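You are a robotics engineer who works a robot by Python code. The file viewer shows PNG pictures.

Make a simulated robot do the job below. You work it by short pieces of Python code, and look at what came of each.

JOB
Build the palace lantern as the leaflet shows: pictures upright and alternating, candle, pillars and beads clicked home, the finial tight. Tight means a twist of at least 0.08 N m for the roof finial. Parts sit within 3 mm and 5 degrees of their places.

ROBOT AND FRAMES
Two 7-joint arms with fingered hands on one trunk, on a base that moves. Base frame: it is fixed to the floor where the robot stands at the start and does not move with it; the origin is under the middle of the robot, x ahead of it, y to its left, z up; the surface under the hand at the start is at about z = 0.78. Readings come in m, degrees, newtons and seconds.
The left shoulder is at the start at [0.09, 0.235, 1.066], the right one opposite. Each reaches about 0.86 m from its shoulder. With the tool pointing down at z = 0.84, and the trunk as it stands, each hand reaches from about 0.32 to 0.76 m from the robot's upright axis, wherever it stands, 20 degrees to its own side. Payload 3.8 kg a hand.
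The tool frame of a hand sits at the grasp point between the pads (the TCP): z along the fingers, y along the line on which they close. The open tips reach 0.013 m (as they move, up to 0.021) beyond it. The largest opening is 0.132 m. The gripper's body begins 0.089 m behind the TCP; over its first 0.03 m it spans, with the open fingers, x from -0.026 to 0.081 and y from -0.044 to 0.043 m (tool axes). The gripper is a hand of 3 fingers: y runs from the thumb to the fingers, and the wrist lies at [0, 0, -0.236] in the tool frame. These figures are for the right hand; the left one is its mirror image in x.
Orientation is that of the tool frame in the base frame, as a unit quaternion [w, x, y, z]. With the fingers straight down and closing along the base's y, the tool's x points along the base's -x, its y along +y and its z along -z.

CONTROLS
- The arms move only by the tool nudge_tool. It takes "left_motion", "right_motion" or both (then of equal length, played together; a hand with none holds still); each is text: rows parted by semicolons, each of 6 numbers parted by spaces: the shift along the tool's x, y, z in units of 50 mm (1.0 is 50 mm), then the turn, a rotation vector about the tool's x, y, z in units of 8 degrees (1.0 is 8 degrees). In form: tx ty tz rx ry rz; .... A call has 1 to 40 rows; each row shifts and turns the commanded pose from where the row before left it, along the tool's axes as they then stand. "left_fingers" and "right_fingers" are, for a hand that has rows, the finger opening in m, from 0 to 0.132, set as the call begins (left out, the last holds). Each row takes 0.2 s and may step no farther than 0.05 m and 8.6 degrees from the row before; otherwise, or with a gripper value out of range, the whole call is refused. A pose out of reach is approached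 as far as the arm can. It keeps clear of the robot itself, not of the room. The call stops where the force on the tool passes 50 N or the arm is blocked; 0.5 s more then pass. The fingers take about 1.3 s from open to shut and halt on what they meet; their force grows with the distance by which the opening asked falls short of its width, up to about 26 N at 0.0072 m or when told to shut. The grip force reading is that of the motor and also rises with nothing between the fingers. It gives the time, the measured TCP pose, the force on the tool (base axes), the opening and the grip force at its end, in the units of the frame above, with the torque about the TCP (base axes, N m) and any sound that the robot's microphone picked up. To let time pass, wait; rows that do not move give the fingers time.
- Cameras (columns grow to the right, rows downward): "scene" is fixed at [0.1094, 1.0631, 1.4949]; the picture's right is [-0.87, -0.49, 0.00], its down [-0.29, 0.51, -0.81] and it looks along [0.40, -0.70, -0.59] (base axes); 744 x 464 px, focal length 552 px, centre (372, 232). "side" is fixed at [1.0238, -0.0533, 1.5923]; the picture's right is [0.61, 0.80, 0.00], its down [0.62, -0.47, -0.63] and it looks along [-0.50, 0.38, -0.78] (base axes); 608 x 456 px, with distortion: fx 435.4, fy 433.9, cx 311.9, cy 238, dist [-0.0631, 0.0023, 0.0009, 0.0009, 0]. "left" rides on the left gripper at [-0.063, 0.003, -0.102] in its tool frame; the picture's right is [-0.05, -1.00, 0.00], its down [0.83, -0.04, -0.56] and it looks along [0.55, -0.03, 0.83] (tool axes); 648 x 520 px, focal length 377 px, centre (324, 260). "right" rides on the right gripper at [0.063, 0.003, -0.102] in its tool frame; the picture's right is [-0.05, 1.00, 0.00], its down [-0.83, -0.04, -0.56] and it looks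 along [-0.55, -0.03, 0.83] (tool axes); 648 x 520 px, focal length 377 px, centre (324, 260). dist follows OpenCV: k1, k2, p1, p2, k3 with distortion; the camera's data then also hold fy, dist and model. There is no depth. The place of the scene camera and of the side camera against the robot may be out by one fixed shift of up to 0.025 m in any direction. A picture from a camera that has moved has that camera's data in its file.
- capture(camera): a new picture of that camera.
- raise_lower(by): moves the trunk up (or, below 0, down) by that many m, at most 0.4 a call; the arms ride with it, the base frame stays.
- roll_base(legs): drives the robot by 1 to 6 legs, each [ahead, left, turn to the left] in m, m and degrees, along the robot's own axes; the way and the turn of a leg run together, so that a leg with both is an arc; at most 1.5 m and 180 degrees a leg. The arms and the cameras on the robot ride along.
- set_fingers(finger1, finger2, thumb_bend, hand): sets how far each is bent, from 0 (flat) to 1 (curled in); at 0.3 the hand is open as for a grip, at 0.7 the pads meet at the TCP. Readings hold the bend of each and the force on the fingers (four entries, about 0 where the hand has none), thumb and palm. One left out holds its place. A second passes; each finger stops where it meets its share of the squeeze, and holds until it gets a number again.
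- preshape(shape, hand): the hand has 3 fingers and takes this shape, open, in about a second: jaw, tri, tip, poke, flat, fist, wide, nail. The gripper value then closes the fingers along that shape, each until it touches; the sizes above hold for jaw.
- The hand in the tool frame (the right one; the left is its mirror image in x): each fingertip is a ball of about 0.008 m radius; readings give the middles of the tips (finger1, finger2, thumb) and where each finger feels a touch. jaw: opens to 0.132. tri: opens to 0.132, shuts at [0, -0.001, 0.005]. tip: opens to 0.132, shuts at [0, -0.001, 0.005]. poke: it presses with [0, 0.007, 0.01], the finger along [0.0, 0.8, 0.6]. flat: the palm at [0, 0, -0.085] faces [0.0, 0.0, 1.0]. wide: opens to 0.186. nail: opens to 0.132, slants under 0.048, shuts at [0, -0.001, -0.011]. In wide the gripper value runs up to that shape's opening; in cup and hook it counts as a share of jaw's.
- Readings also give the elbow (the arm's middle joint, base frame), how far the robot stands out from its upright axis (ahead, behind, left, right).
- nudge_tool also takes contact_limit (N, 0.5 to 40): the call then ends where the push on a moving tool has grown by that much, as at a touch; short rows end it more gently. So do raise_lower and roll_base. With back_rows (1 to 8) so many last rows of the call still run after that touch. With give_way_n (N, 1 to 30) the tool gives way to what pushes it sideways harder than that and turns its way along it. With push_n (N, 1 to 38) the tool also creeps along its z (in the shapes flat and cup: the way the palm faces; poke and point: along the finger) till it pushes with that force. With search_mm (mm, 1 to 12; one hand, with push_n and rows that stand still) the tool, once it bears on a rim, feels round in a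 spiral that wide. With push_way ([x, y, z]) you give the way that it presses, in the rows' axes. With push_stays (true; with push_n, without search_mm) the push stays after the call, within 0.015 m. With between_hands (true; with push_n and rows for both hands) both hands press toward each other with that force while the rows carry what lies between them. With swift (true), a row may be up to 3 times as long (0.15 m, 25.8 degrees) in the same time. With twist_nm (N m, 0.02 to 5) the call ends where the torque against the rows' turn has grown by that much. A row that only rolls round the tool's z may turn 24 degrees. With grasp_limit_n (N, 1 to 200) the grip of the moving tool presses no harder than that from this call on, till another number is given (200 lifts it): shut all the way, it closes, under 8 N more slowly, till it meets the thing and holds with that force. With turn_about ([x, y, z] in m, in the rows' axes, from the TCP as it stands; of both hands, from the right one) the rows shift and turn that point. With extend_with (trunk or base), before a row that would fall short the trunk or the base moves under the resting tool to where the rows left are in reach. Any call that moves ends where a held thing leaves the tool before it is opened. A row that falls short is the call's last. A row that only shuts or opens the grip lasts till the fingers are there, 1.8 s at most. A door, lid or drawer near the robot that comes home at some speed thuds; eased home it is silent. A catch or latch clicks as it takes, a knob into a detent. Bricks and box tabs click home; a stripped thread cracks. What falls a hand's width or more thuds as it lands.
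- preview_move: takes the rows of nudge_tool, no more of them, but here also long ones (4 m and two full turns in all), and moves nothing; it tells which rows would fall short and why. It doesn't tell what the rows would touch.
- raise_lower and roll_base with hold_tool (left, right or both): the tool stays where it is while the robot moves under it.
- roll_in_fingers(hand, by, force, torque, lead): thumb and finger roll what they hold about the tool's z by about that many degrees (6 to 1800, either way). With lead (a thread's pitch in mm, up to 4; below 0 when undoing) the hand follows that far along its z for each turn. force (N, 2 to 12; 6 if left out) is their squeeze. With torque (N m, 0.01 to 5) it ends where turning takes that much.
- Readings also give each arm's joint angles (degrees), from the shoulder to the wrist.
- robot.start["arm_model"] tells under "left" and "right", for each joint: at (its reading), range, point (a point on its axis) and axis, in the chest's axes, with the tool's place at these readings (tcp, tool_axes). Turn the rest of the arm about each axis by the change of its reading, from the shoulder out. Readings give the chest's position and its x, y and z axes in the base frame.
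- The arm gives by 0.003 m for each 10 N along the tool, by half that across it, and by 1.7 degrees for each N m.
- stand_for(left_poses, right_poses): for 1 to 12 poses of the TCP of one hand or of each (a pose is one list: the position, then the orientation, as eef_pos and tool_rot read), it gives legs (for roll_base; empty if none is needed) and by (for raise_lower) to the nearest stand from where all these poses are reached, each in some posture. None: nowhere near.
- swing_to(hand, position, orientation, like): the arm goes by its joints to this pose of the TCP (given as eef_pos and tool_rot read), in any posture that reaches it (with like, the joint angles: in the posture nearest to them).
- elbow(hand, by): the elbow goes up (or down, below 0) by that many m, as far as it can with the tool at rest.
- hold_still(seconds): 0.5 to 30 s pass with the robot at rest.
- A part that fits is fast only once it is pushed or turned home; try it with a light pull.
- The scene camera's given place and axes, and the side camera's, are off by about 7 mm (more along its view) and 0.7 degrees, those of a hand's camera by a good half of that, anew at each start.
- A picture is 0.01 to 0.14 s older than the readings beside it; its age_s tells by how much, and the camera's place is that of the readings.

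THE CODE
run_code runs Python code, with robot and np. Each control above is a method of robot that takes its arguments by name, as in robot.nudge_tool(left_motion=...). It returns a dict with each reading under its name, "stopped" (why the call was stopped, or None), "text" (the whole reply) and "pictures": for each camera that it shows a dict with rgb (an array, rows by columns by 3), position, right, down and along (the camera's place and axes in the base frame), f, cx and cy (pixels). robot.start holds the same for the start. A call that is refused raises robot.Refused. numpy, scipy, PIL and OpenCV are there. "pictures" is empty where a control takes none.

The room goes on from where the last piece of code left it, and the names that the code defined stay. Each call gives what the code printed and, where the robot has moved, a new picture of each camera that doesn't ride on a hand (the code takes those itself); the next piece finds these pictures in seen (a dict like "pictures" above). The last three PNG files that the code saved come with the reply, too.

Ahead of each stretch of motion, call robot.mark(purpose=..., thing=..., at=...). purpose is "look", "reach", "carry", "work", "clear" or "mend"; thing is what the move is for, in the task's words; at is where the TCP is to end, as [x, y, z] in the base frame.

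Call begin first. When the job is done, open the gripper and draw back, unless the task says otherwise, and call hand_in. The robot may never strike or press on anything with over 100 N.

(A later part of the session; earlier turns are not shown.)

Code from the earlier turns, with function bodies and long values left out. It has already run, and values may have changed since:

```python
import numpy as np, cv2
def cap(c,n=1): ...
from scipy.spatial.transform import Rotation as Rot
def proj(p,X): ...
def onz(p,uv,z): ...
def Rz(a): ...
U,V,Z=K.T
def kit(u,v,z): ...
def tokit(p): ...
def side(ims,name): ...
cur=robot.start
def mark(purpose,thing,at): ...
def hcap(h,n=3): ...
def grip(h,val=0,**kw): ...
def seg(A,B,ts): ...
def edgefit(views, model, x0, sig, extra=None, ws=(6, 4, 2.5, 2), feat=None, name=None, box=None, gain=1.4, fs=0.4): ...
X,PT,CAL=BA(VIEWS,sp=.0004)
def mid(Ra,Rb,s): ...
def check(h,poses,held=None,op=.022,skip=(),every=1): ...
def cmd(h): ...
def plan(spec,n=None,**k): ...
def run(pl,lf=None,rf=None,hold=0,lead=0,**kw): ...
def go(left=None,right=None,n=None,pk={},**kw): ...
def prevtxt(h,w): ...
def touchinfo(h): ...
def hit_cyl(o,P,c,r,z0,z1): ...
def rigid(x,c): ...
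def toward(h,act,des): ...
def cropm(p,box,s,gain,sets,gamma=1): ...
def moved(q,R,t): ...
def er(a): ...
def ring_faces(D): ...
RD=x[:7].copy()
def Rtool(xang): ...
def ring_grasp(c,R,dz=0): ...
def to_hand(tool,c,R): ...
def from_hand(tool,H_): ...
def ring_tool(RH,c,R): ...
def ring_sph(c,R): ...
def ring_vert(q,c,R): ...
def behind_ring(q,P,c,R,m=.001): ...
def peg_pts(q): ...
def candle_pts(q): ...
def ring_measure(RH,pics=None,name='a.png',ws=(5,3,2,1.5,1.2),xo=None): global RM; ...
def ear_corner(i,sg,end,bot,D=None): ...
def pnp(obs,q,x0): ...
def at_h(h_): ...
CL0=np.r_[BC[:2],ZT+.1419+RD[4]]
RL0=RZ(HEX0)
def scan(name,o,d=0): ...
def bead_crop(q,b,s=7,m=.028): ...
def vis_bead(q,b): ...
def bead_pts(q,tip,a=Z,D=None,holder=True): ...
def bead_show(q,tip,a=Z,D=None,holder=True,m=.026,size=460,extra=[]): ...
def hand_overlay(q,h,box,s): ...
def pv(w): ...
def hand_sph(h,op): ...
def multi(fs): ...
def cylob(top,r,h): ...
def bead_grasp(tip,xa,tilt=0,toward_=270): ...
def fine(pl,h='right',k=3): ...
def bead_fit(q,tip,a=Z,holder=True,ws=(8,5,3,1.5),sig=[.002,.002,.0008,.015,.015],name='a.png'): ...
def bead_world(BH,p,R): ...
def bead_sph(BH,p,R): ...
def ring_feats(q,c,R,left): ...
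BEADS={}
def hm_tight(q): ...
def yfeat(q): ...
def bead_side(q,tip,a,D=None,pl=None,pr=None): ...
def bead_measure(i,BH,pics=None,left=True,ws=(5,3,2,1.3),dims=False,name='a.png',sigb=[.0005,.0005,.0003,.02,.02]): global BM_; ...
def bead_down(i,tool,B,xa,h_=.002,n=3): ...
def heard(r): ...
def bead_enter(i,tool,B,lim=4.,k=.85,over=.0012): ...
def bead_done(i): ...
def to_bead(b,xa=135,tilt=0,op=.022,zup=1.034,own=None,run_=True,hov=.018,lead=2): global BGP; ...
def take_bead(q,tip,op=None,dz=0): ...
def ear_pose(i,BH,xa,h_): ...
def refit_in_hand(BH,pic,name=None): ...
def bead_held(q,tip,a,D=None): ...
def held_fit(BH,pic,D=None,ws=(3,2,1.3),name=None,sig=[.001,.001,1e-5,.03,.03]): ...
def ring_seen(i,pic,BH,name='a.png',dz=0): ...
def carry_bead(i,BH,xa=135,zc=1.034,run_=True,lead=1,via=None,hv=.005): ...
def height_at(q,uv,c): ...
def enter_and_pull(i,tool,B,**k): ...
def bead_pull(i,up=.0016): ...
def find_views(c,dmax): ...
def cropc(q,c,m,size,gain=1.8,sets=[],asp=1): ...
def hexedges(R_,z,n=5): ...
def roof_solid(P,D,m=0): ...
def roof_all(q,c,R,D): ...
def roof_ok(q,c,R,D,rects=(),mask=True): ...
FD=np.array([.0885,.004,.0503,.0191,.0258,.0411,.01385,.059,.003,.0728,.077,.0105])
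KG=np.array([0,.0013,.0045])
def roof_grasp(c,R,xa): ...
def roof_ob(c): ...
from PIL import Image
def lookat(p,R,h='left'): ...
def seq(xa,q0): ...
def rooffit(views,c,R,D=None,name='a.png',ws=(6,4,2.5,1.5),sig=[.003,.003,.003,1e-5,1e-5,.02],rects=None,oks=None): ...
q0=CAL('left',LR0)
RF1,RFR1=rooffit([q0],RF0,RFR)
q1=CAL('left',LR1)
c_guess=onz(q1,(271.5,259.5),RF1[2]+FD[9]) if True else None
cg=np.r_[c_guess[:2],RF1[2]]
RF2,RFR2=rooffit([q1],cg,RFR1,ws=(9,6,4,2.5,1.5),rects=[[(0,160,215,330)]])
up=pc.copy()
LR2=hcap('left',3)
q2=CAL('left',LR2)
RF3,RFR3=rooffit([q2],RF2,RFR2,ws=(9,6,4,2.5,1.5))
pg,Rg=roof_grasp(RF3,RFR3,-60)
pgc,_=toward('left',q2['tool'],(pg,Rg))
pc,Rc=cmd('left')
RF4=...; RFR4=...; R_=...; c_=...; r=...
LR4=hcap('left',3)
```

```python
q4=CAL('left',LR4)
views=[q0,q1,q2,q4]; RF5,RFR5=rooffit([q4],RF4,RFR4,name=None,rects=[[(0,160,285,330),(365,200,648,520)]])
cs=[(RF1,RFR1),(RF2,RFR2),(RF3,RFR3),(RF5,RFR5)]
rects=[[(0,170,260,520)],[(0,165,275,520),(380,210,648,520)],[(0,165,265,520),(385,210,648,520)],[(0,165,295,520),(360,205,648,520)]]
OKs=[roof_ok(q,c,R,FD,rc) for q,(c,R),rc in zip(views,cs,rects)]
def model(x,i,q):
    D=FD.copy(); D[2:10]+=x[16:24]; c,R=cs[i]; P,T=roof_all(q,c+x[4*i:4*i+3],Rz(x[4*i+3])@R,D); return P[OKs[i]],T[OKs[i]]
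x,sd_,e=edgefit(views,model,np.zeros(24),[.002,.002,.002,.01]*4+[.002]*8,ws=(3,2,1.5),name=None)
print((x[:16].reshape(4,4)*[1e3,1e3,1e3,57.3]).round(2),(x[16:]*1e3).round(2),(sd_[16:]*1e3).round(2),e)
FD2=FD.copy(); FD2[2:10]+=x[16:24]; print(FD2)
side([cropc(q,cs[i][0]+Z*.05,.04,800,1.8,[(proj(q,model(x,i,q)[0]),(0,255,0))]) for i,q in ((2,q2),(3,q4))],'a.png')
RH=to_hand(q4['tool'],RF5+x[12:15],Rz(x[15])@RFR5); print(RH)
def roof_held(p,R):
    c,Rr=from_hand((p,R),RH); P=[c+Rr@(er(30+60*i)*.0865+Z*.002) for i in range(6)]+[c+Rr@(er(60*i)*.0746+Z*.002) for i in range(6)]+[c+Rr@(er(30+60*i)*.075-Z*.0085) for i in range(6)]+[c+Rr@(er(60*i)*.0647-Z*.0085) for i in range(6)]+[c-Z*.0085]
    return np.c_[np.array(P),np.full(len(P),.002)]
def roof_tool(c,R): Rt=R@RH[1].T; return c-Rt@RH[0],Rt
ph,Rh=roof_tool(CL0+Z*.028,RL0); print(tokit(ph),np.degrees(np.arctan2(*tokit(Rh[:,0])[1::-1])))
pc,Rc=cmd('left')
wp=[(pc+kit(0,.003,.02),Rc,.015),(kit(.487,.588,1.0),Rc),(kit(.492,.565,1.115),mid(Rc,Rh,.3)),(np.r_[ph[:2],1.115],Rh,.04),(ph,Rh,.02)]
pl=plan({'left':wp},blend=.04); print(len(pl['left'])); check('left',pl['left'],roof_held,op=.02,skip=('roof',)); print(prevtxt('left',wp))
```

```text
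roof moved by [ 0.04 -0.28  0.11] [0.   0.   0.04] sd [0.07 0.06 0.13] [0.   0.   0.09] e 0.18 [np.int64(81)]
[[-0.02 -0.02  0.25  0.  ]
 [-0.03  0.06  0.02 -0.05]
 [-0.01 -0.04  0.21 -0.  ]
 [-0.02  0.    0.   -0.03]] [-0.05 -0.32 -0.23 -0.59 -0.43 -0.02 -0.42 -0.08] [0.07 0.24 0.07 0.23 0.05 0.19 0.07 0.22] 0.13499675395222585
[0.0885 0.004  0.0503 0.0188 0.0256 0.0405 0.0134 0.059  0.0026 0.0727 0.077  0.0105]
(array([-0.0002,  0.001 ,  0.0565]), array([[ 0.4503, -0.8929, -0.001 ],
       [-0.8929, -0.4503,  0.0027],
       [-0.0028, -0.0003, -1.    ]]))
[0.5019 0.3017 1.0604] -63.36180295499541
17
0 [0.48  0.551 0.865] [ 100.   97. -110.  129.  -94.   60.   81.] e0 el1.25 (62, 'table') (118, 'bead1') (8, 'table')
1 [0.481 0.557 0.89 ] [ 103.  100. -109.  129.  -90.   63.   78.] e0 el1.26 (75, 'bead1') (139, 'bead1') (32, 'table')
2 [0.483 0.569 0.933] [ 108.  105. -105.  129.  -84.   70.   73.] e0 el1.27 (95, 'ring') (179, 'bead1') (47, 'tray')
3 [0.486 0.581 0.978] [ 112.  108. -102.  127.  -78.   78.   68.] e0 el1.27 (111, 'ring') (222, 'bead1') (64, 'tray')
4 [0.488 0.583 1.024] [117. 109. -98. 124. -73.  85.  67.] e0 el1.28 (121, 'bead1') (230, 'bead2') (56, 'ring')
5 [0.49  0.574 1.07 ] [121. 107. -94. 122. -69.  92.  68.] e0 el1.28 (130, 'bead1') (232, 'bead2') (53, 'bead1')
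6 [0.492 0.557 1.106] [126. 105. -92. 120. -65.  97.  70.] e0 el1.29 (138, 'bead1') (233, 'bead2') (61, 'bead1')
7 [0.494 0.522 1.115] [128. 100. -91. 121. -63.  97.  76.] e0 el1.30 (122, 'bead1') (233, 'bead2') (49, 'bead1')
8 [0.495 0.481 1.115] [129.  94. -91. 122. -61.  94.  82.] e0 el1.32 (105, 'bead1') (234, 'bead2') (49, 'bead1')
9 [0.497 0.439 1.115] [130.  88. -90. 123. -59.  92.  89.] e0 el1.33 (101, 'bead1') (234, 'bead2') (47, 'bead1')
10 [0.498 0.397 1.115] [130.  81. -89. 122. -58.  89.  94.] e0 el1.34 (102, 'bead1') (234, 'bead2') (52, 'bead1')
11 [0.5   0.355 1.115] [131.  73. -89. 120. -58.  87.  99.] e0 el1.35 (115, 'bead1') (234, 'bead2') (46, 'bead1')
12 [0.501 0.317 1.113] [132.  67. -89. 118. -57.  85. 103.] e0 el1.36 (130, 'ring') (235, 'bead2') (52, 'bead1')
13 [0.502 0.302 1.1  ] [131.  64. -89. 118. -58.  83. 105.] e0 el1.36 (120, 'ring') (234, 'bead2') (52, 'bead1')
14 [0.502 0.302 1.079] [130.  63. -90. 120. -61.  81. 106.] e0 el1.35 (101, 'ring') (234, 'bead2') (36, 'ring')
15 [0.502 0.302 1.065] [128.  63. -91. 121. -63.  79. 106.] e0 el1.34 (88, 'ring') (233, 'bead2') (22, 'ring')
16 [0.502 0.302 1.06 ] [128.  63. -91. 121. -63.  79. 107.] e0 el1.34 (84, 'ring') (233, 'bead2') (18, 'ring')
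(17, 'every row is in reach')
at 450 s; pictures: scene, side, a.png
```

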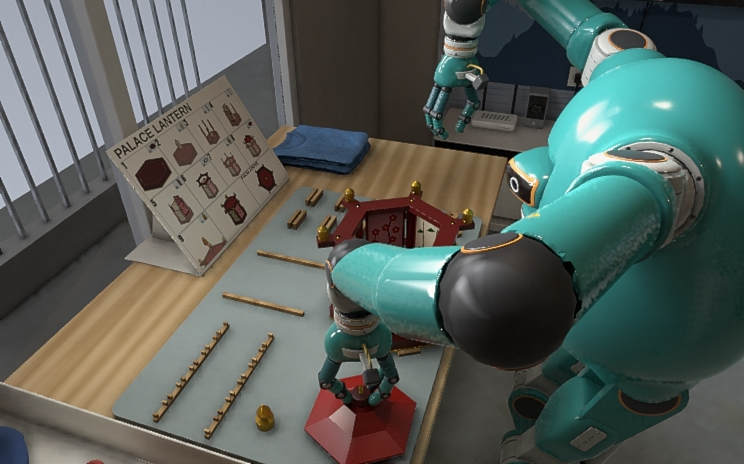

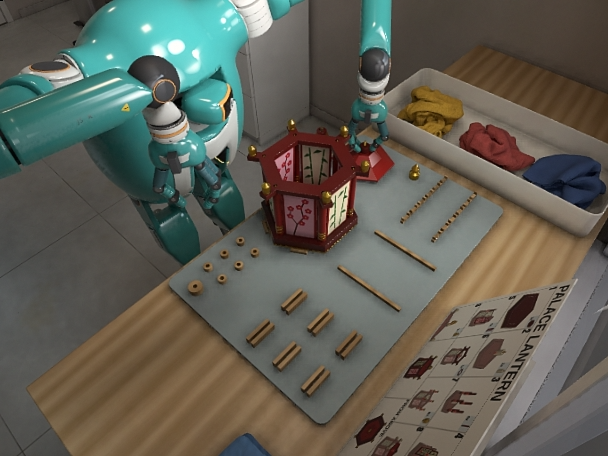

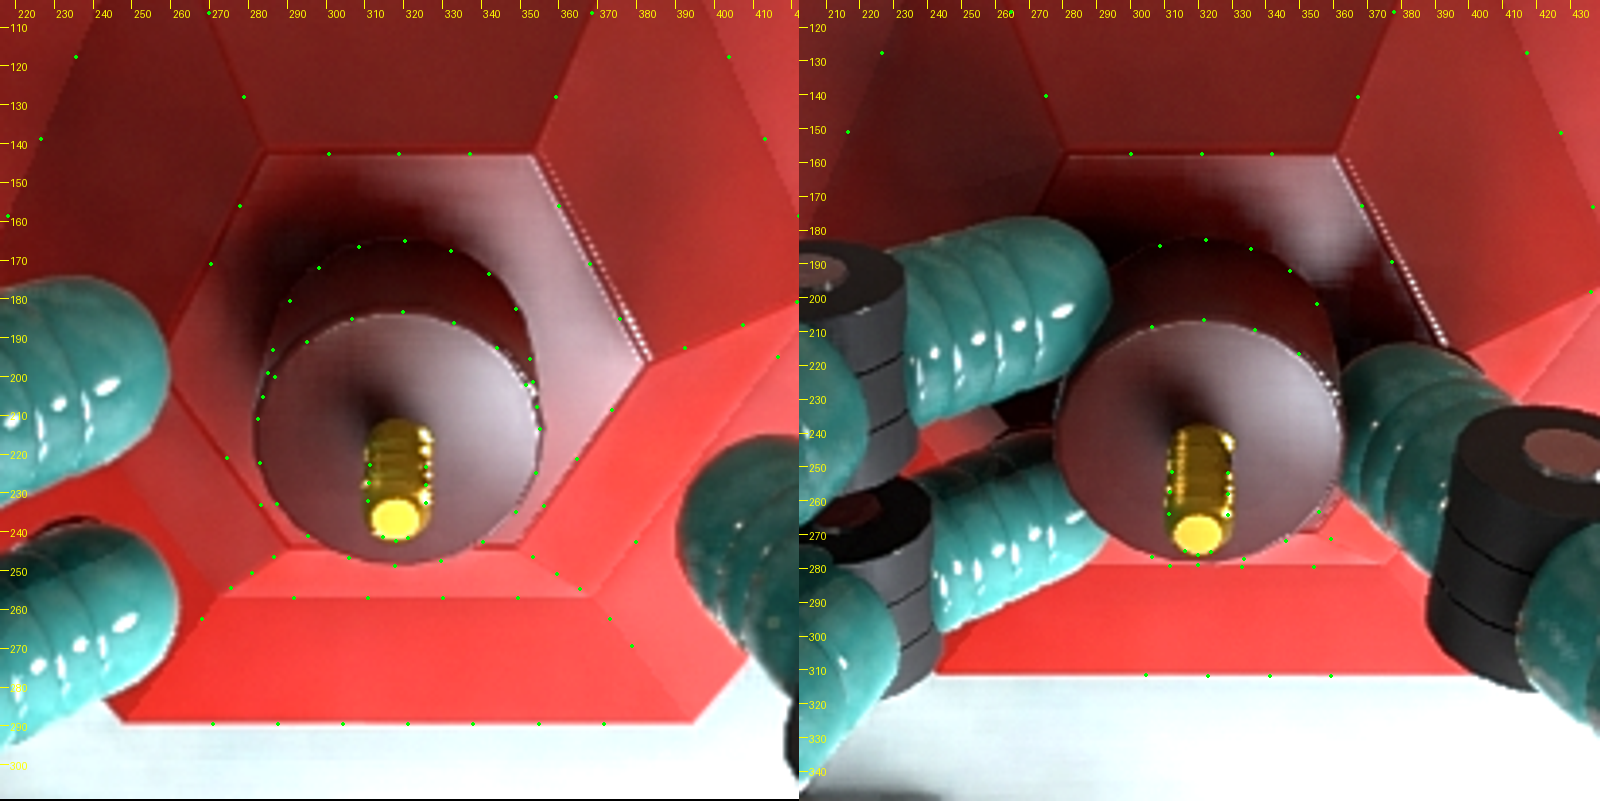

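```python
FD=FD2
ph,Rh=roof_tool(CL0+Z*.038,RL0)
wp=[(pc+kit(0,.003,.02),Rc,.012),(kit(.487,.588,1.0),Rc),(kit(.492,.565,1.12),mid(Rc,Rh,.3)),(np.r_[ph[:2],1.12],Rh),(ph,Rh,.015)]
mark('carry','roof',roof_tool(CL0,RL0)[0])
r=go(left=wp,pk=dict(v=.034,blend=.04)); touchinfo('left'); print(cur['chest position'],cur['chest axes'][0])
LR5=hcap('left',3); SC5=cap('scene',3); SD5=cap('side',3); Image.fromarray(LR5['rgb']).resize((1296,1040),Image.LANCZOS).save('b.png')
```

```text
t 454.8 stopped: 
  left kit [0.5028 0.3033 1.0705] F [0.0, -0.9, -2.6] T [0.02, 0.0, -0.02] open 0.0179 grip 19.8 q [129, 63, -90, 120, -62, 80, 106]
   lag left [0.9 1.7 0.1] [ 0.09 -0.07 -0.01]
left open 0.0179 forces [9.7, 9.1, 0.1, 0.1, 18.1, 0.0] 
 tips [[-11.8, 18.3, 5.7], [11.6, 16.8, 5.3], [-0.1, -17.5, 3.7]] 
 touch [[-8.3, 13.7, 4.6], [8.5, 12.6, 4.9], [-0.2, -11.2, 3.7]]
[0.1082, 0.223, 1.1639] [0.9558, 0.1801, -0.2324]
at 455 s; pictures: scene, side, b.png
```

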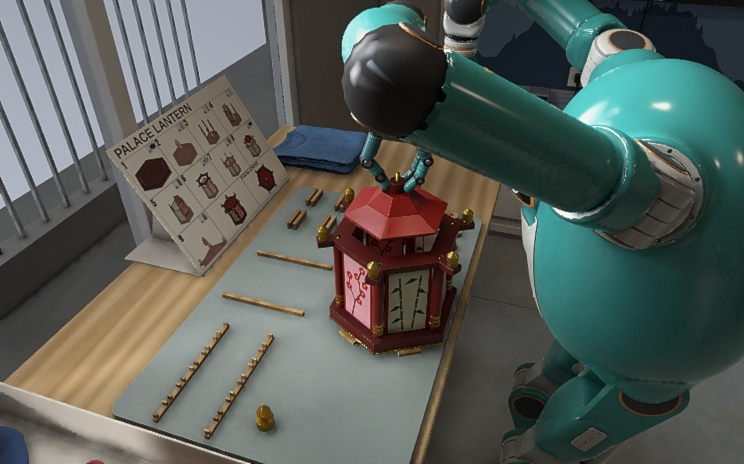

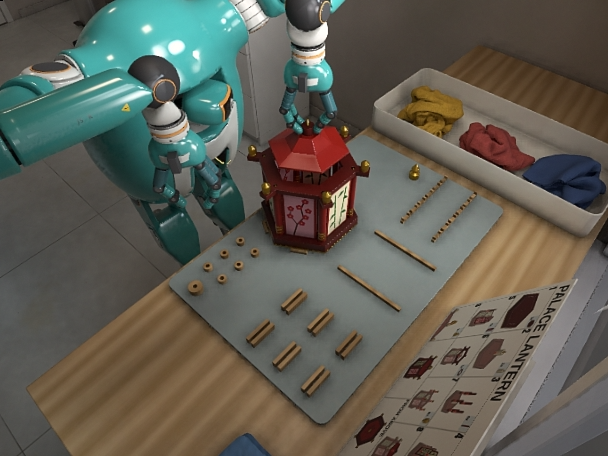

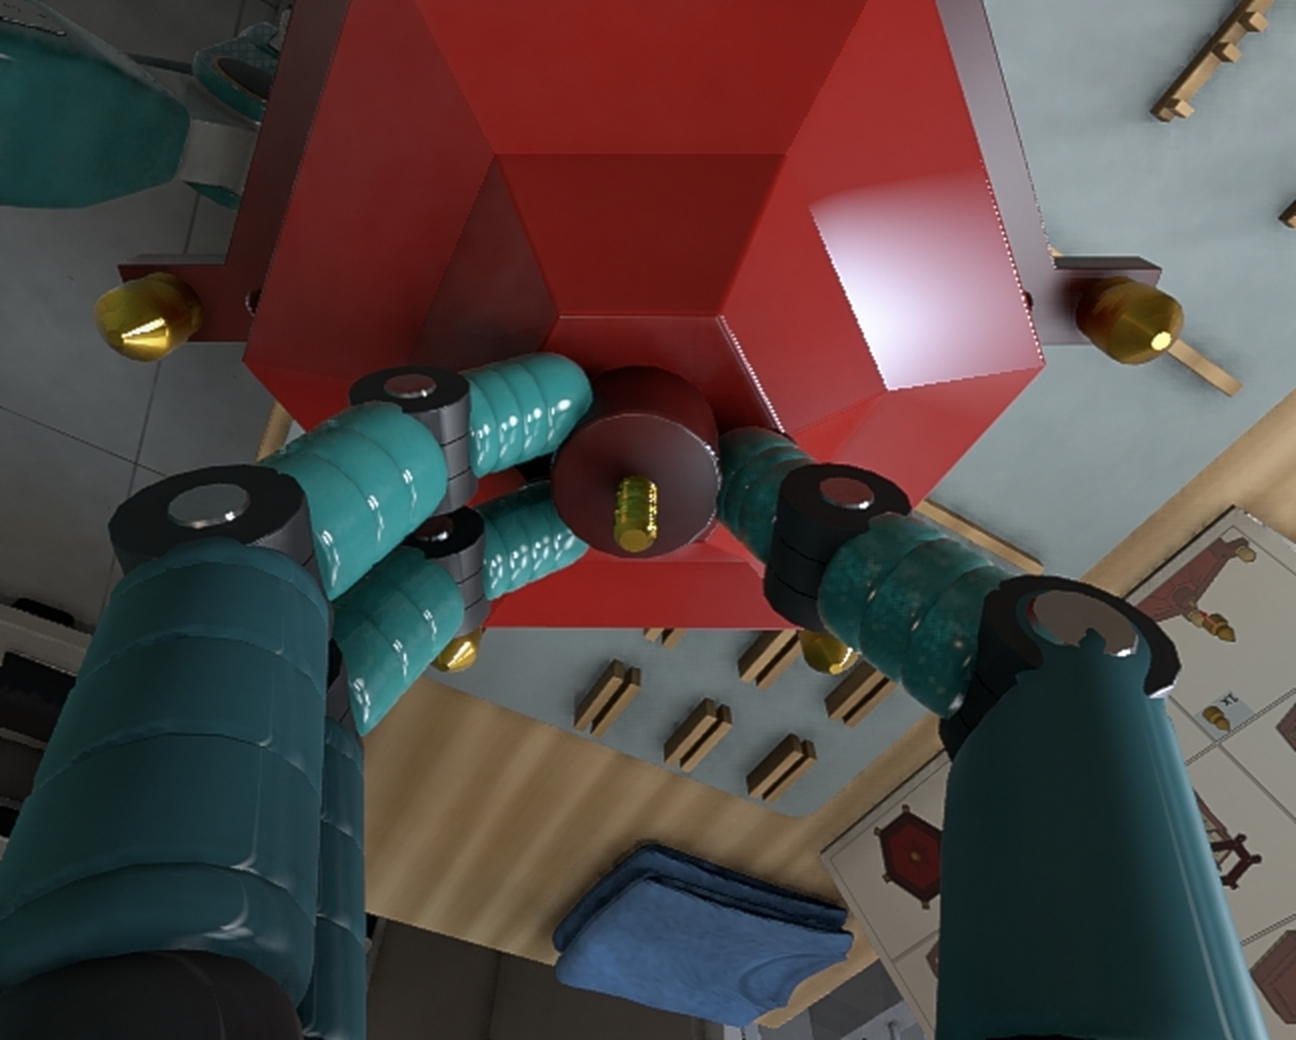

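```python
def behind_roof(q,P,c,R,m=.0015):
    Pl=(P-c)@R; ol=R.T@(q['position']-c); d=ol-Pl; d/=np.linalg.norm(d,axis=1)[:,None]
    return roof_solid(Pl[:,None]+d[:,None]*np.arange(.001,.2,.001)[None,:,None],FD,m).any(1)
FING=[(0,172,300,520),(355,208,648,520)]
def inrects(q,P,rects):
    uv=proj(q,P); b_=np.zeros(len(P),bool)
    for b in rects: b_|=((uv[:,0]>b[0])&(uv[:,0]<b[2])&(uv[:,1]>b[1])&(uv[:,1]<b[3]))
    return b_
def dense_ring():
    P=[];T=[];kind=[];Nn=[]
    for A,B,n,k in ring_faces(RD):
        k*=2; ts=(np.arange(k)+.5)/k*.86+.07
        for dz,kk in ((0,0),(-RD[4],1)):
            p,t=seg(A+Z*dz,B+Z*dz,ts); P.append(p);T.append(t);kind+=[kk]*k;Nn+=[n]*k
    return np.concatenate(P),np.concatenate(T),np.array(kind),np.array(Nn)
def roof_over(pic,RH,name='a.png',fitroof=True):
    q=CAL('left',pic); c,R=from_hand(q['tool'],RH)
    if fitroof:
        ok=roof_ok(q,c,R,FD,[(0,172,300,520),(355,208,648,520)],mask=False)|(roof_ok(q,c,R,FD,[(0,0,648,200),(0,0,250,520),(390,0,648,520),(250,225,296,300),(362,200,400,300)],mask=False))
        c,R=rooffit([q],c,R,name=None,sig=[.002]*3+[.03]*3,oks=[ok],ws=(5,3,2,1.5)); Pr=roof_all(q,c,R,FD)[0][ok]
    RHn=to_hand(q['tool'],c,R)
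    Pl,Tl,kind,Nn=dense_ring(); P=CL0+Pl@RL0.T; T=Tl@RL0.T; uv=proj(q,P); w=q['position']-P; w/=np.linalg.norm(w,axis=1)[:,None]
    k=((kind==0)|((w*(Nn@RL0.T)).sum(1)>.2))&(uv[:,0]>5)&(uv[:,0]<642)&(uv[:,1]>5)&(uv[:,1]<514)&~behind_roof(q,P,c,R)&~inrects(q,P,[(0,200,250,520),(170,175,300,520),(355,208,450,520),(400,240,648,520)])
    for j,t_ in BEADS.items(): k&=~hit_cyl(q['position'],P,t_,.0112,t_[2]-.0245,t_[2]-.003)
    def m0(x,n,q_): Rr,t=rigid(np.r_[x[:3],0,0,x[3]],CL0); return P[k]@Rr.T+t,T[k]@Rr.T
    x,sd_,e=edgefit([q],m0,np.zeros(4),[.003,.003,.001,.01],ws=(6,4,2.5,1.5)); Rr,t=rigid(np.r_[x[:3],0,0,x[3]],CL0); qq=moved(q,Rr,t)
    print('ring seen off by',(tokit(x[:3])*1e3).round(2),np.degrees(x[3]).round(2),'sd',(sd_[:3]*1e3).round(2),np.degrees(sd_[3]).round(2),'e',round(e,2),k.sum())
    c2,R2=from_hand(qq['tool'],RHn); print('roof off its seat',(tokit(c2-CL0)*1e3).round(2),'rot',np.degrees(tokit(Rot.from_matrix(R2@RL0.T).as_rotvec())).round(2))
    if name: cropm(q,(20,0,630,350),2.8,1.6,[(proj(qq,P[k]),(255,0,255))]+([(proj(q,Pr),(0,255,0))] if fitroof else [])).save(name)
    return qq['tool'],RHn
T5,RH5=roof_over(LR5,RH)
```

```text
roof moved by [-0.23 -0.83  0.25] [-0.41 -0.63 -0.29] sd [0.06 0.06 0.12] [0.08 0.08 0.08] e 0.22 [np.int64(92)]
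ring seen off by [ 0.22 -0.13  0.73] -0.19 sd [0.07 0.07 0.16] 0.04 e 0.11 44
roof off its seat [ 0.56  1.07 37.65] rot [-0.32 -0.7  -0.11]
at 455 s; pictures: a.png
```

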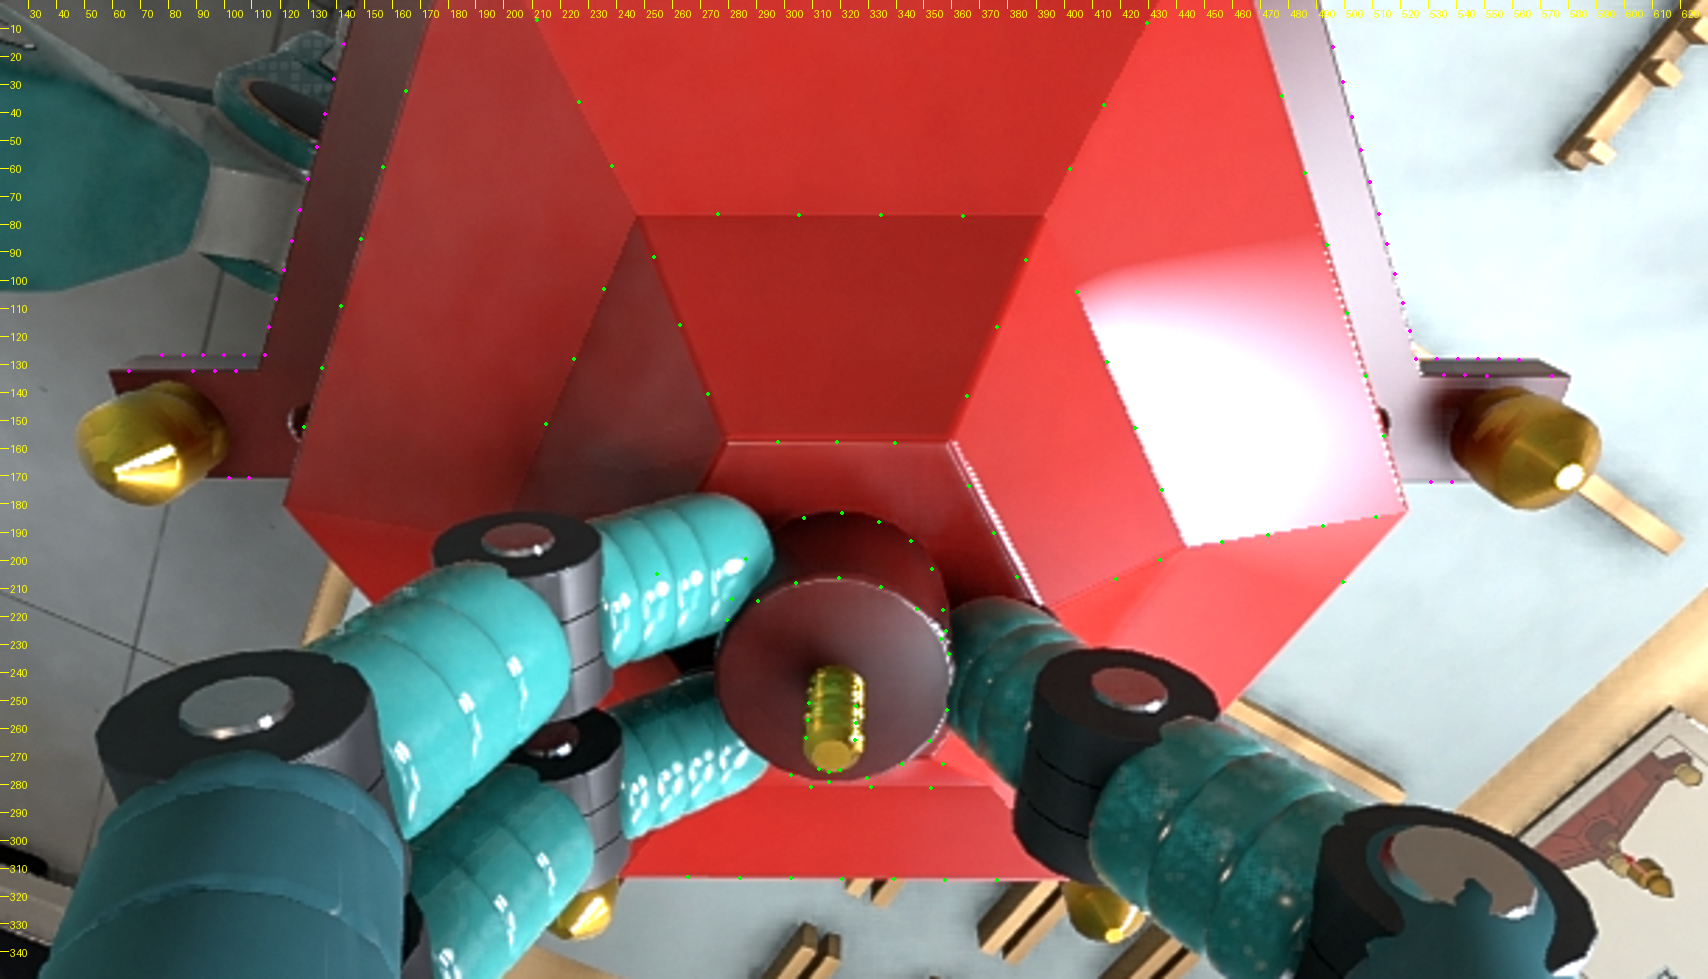

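```python
RH=RH5
des=roof_tool(CL0+Z*.015,RL0); p1,R1=toward('left',T5,des)
mark('carry','roof',roof_tool(CL0,RL0)[0])
pc,Rc=cmd('left')
r=go(left=[(np.r_[p1[:2],pc[2]-.01],R1),(p1,R1)],pk=dict(v=.006,blend=.004),contact_limit=3.5)
LR6=hcap('left',3); T6,RH6=roof_over(LR6,RH)
SC6=cap('scene',3); SD6=cap('side',3)
side([cropc(CAL('scene',SC6),CL0+Z*.02,.15,900,1.8,asp=.7),cropc(CAL('side',SD6),CL0+Z*.02,.15,900,1.8,asp=.7)],'b.png')
```

```text
t 456.4 stopped: 
  left kit [0.5043 0.2994 1.0478] F [0.2, -0.4, -0.7] T [0.04, 0.0, -0.01] open 0.0179 grip 19.9 q [127, 62, -92, 121, -64, 78, 107]
   lag left [ 2.3 -0.9  0.1] [ 0.13  0.1  -0.11]
roof moved by [ 0.03 -0.07  0.26] [-0.2  -0.1   0.06] sd [0.06 0.06 0.13] [0.08 0.08 0.08] e 0.27 [np.int64(96)]
ring seen off by [ 1.2  -2.4   0.36] -0.15 sd [0.06 0.06 0.1 ] 0.03 e 0.11 53
roof off its seat [ 0.24 -0.33 15.6 ] rot [-0.16  0.07 -0.08]
at 456 s; pictures: scene, side, a.png, b.png
```

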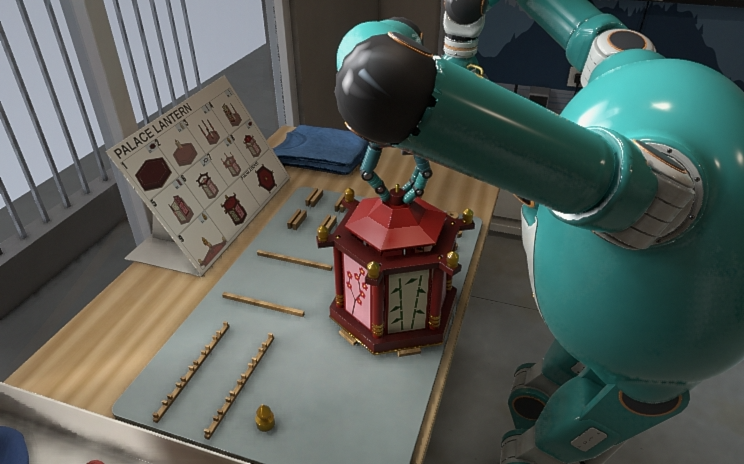

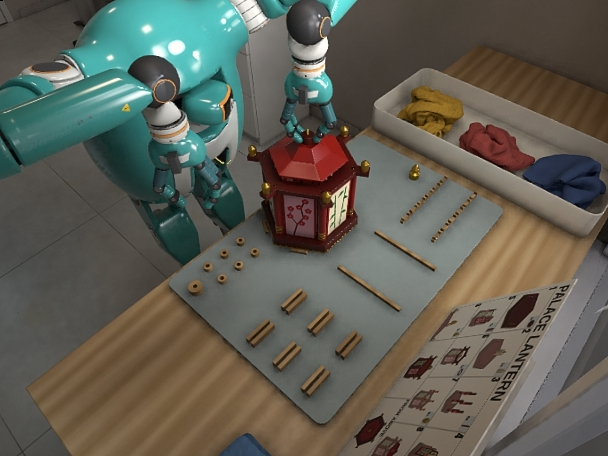

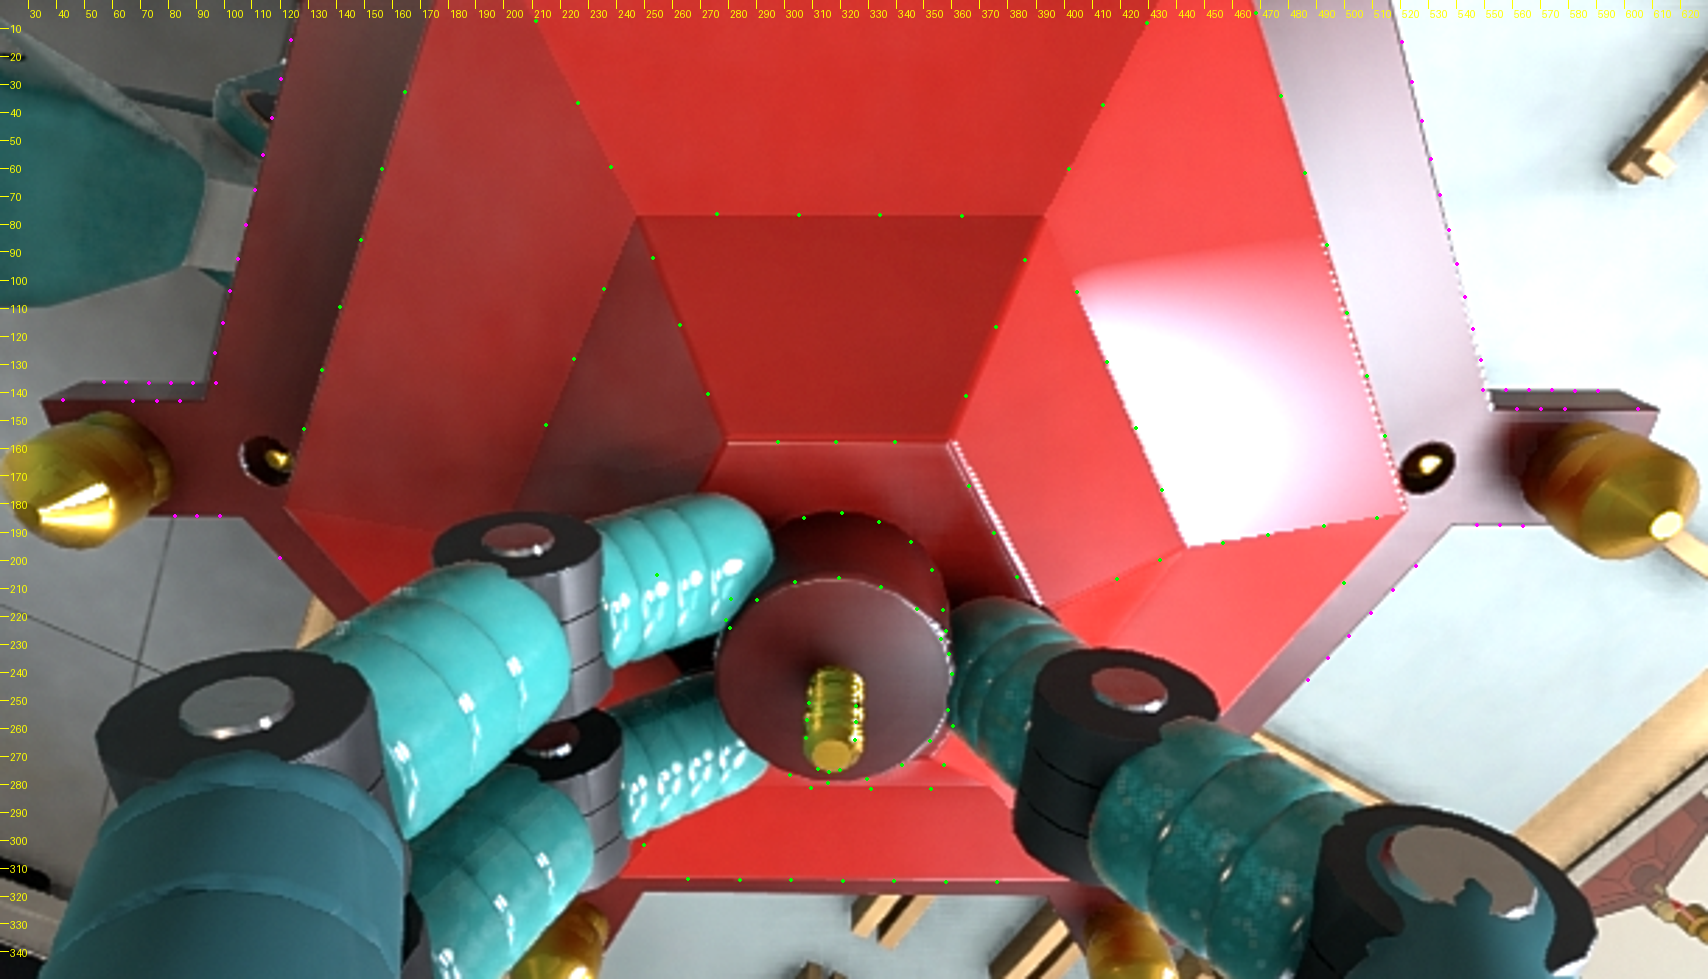

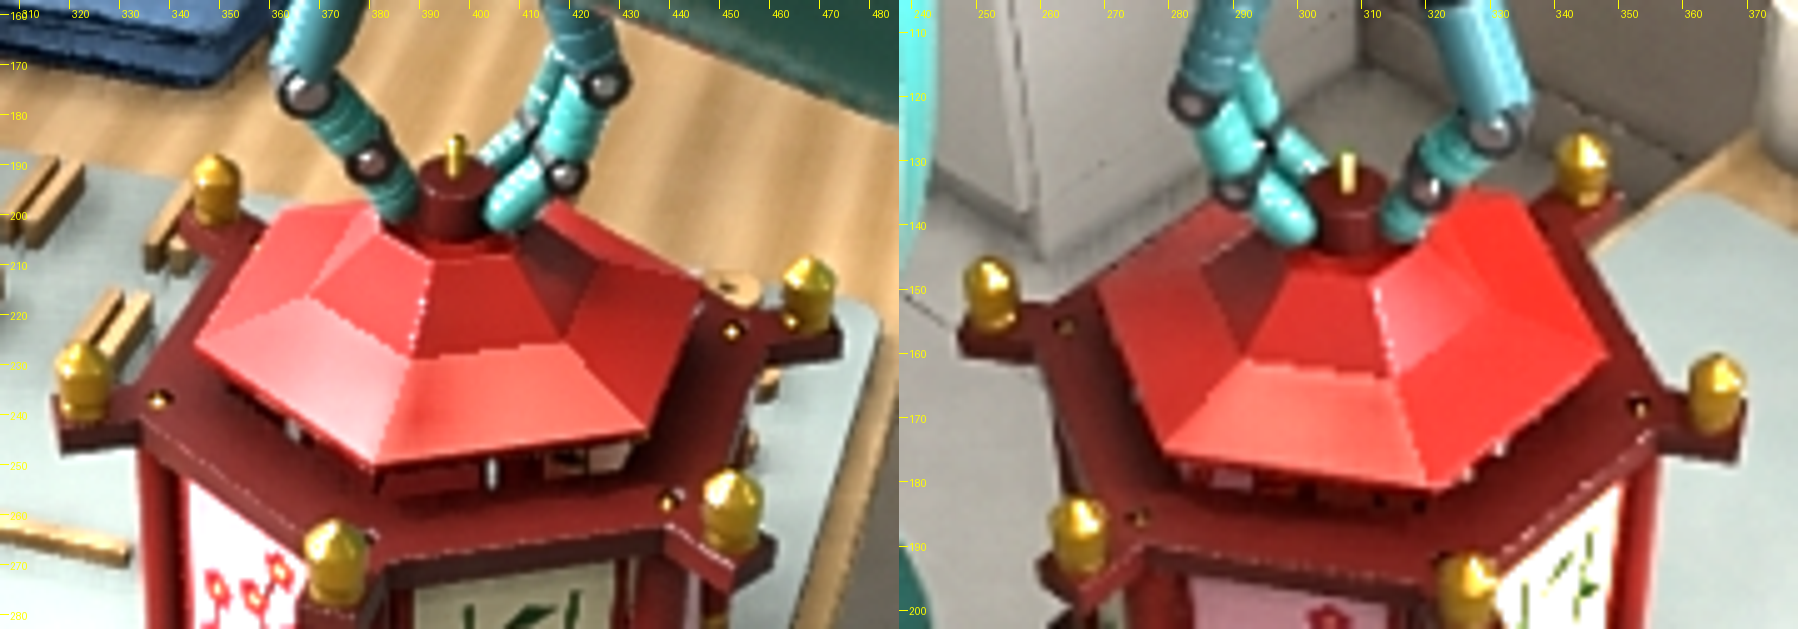

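```python
RH=RH6
des=roof_tool(CL0-Z*.0025,RL0); p1,R1=toward('left',T6,des)
pc,Rc=cmd('left')
n=9; pl={'left':[(np.r_[p1[:2],pc[2]+(p1[2]-pc[2])*(i+1)/n],R1) for i in range(n)]}
mark('carry','roof',roof_tool(CL0,RL0)[0])
r=run(pl,contact_limit=4); print(heard(r)); touchinfo('left')
LR7=hcap('left',3); T7,RH7=roof_over(LR7,RH)
SC7=cap('scene',3); SD7=cap('side',3)
side([cropc(CAL('scene',SC7),CL0+Z*.02,.15,900,1.8,asp=.7),cropc(CAL('side',SD7),CL0+Z*.02,.15,900,1.8,asp=.7)],'b.png')
```

```text
t 458.7 stopped: stopped in row 9 (left hand): the force on the tool changed by as much as was asked; the commanded pose now li
  left kit [0.5022 0.3016 1.0344] F [-0.4, -1.1, -0.9] T [-0.02, 0.0, 0.03] open 0.0176 grip 20.7 q [126, 62, -93, 122, -66, 76, 108]
   lag left [0.5 1.2 0. ] [-0.03  0.17 -0.2 ]
[]
left open 0.0176 forces [10.8, 10.1, 0.0, 0.0, 19.6, 0.0] 
 tips [[-11.3, 17.7, 5.0], [11.6, 16.8, 5.3], [-0.1, -17.5, 3.7]] 
 touch [[-8.4, 12.8, 6.0], [7.7, 12.1, 4.5], [0.3, -12.7, 4.4]]
roof moved by [ 0.07 -0.57 -0.02] [-0.97  0.73  0.03] sd [0.06 0.06 0.12] [0.09 0.08 0.09] e 0.29 [np.int64(95)]
ring seen off by [ 0.21 -0.57  0.28] -0.04 sd [0.05 0.05 0.08] 0.03 e 0.12 56
roof off its seat [-0.81 -0.49  2.25] rot [-1.13  0.8  -0.16]
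at 459 s; pictures: scene, side, a.png, b.png
```

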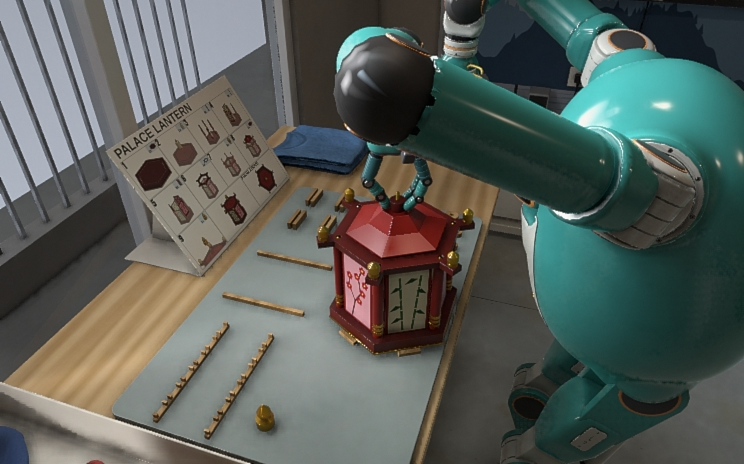

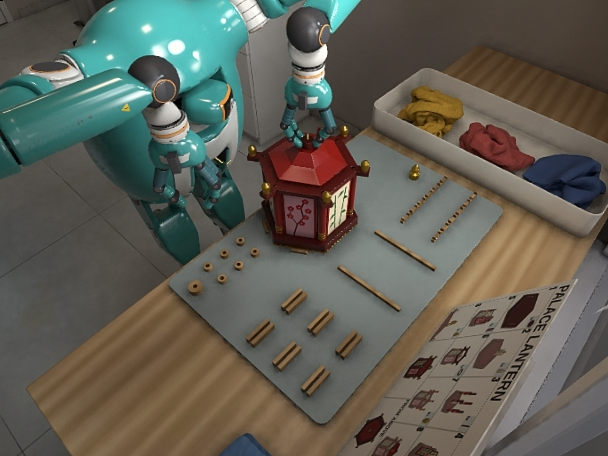

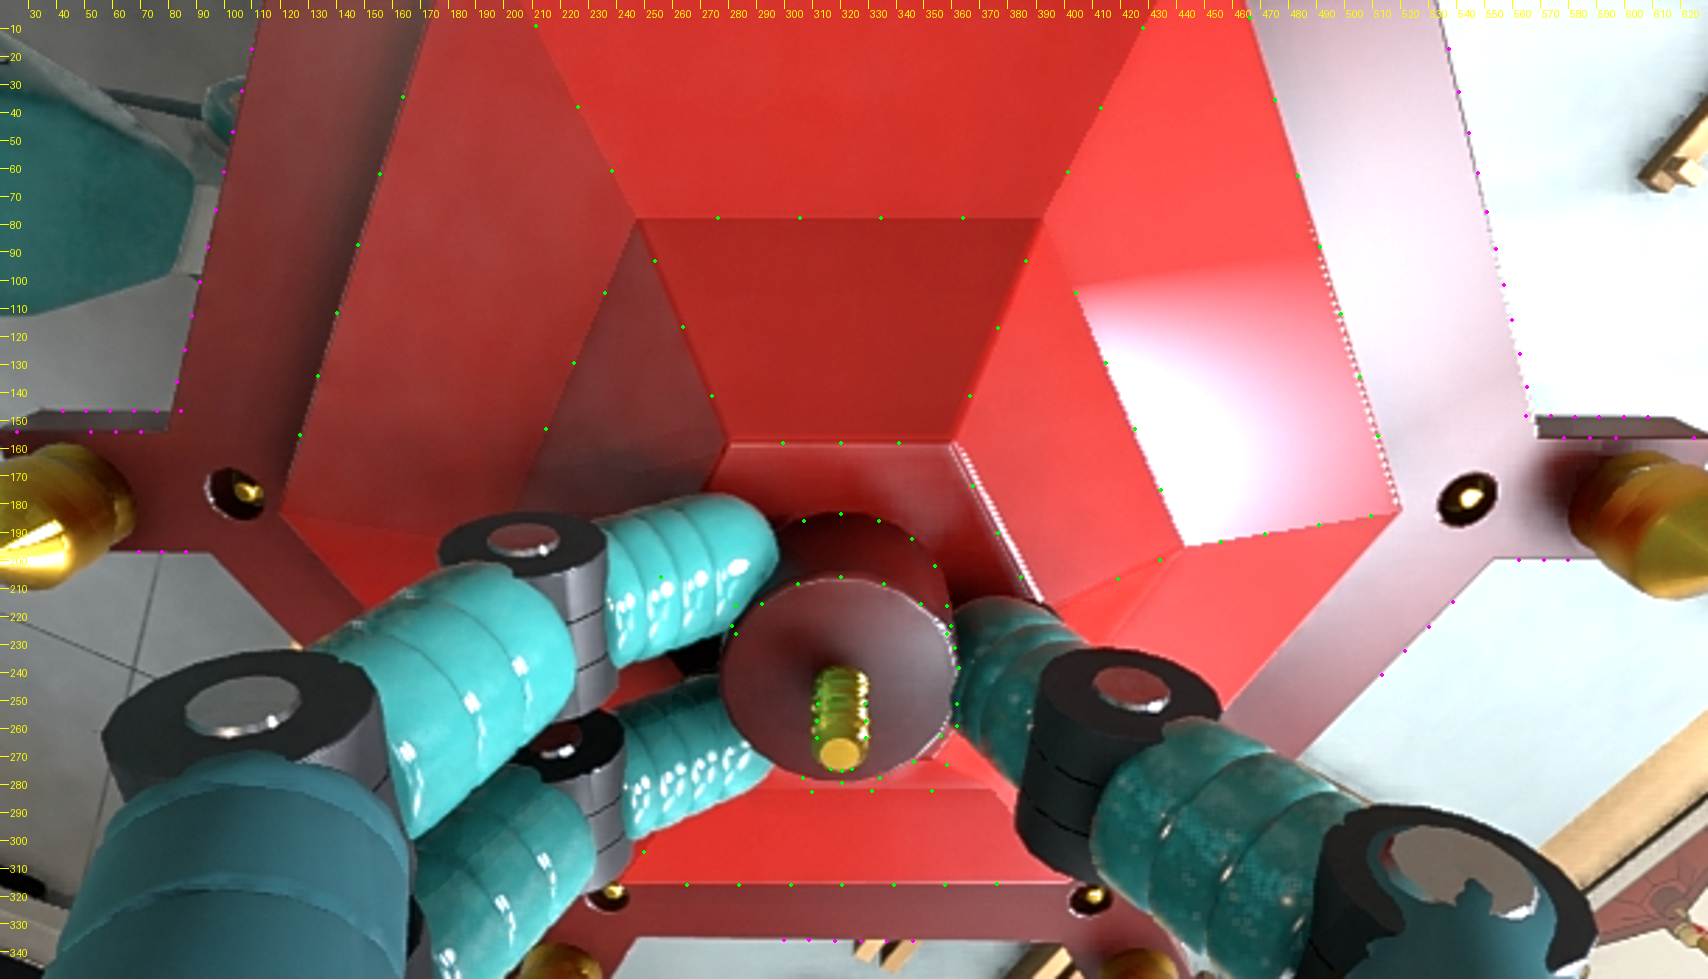

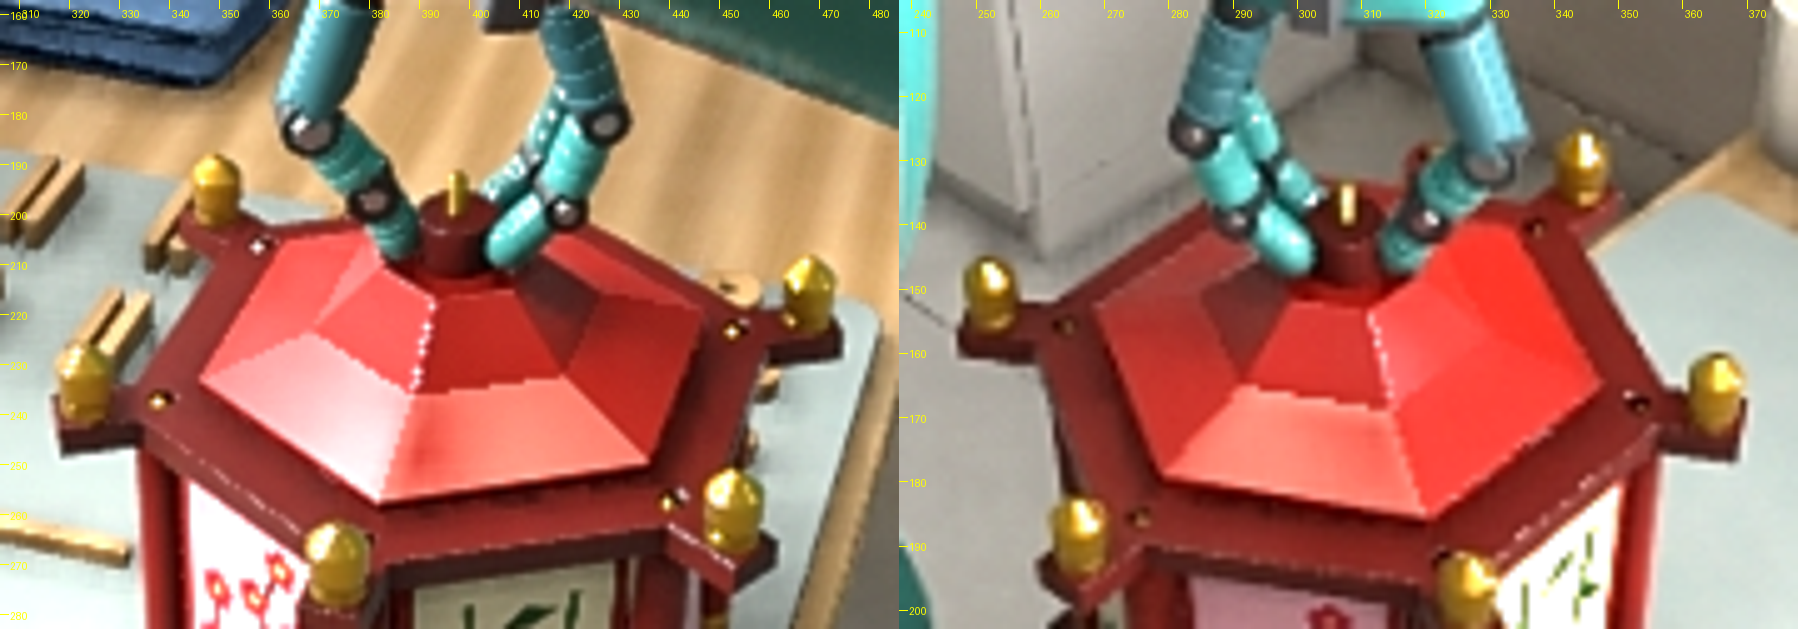

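```python
print([l for l in cur['text'].split('\n') if 'stopped in row' in l], cur['stopped'])
c5,R5=from_hand(T5,RH5)
def outl(c,R,q):
    return [(proj(q,c+hexedges(FD[0],FD[1],5)[0]@R.T),(0,255,0)),(proj(q,c+hexedges(FD[0],0,5)[0]@R.T),(255,255,0)),(proj(q,c+hexedges(FD[10],-FD[11],5)[0]@R.T),(0,255,255))]
qs,qd=CAL('scene',SC5),CAL('side',SD5)
side([cropc(qs,c5,.11,950,2.2,asp=.7),cropc(qd,c5,.11,950,2.2,asp=.7)],'a.png')
side([cropc(qs,c5,.11,950,2.2,outl(c5,R5,qs),asp=.7),cropc(qd,c5,.11,950,2.2,outl(c5,R5,qd),asp=.7)],'b.png')
```

```text
["stopped in row 9 (left hand): the force on the tool changed by as much as was asked; the commanded pose now lies on the row's line, as far along as the tool got"] stopped in row 9 (left hand): the force on the tool changed by as much as was asked; the commanded pose now lies on the row's line, as far along as the tool got
at 459 s; pictures: a.png, b.png
```

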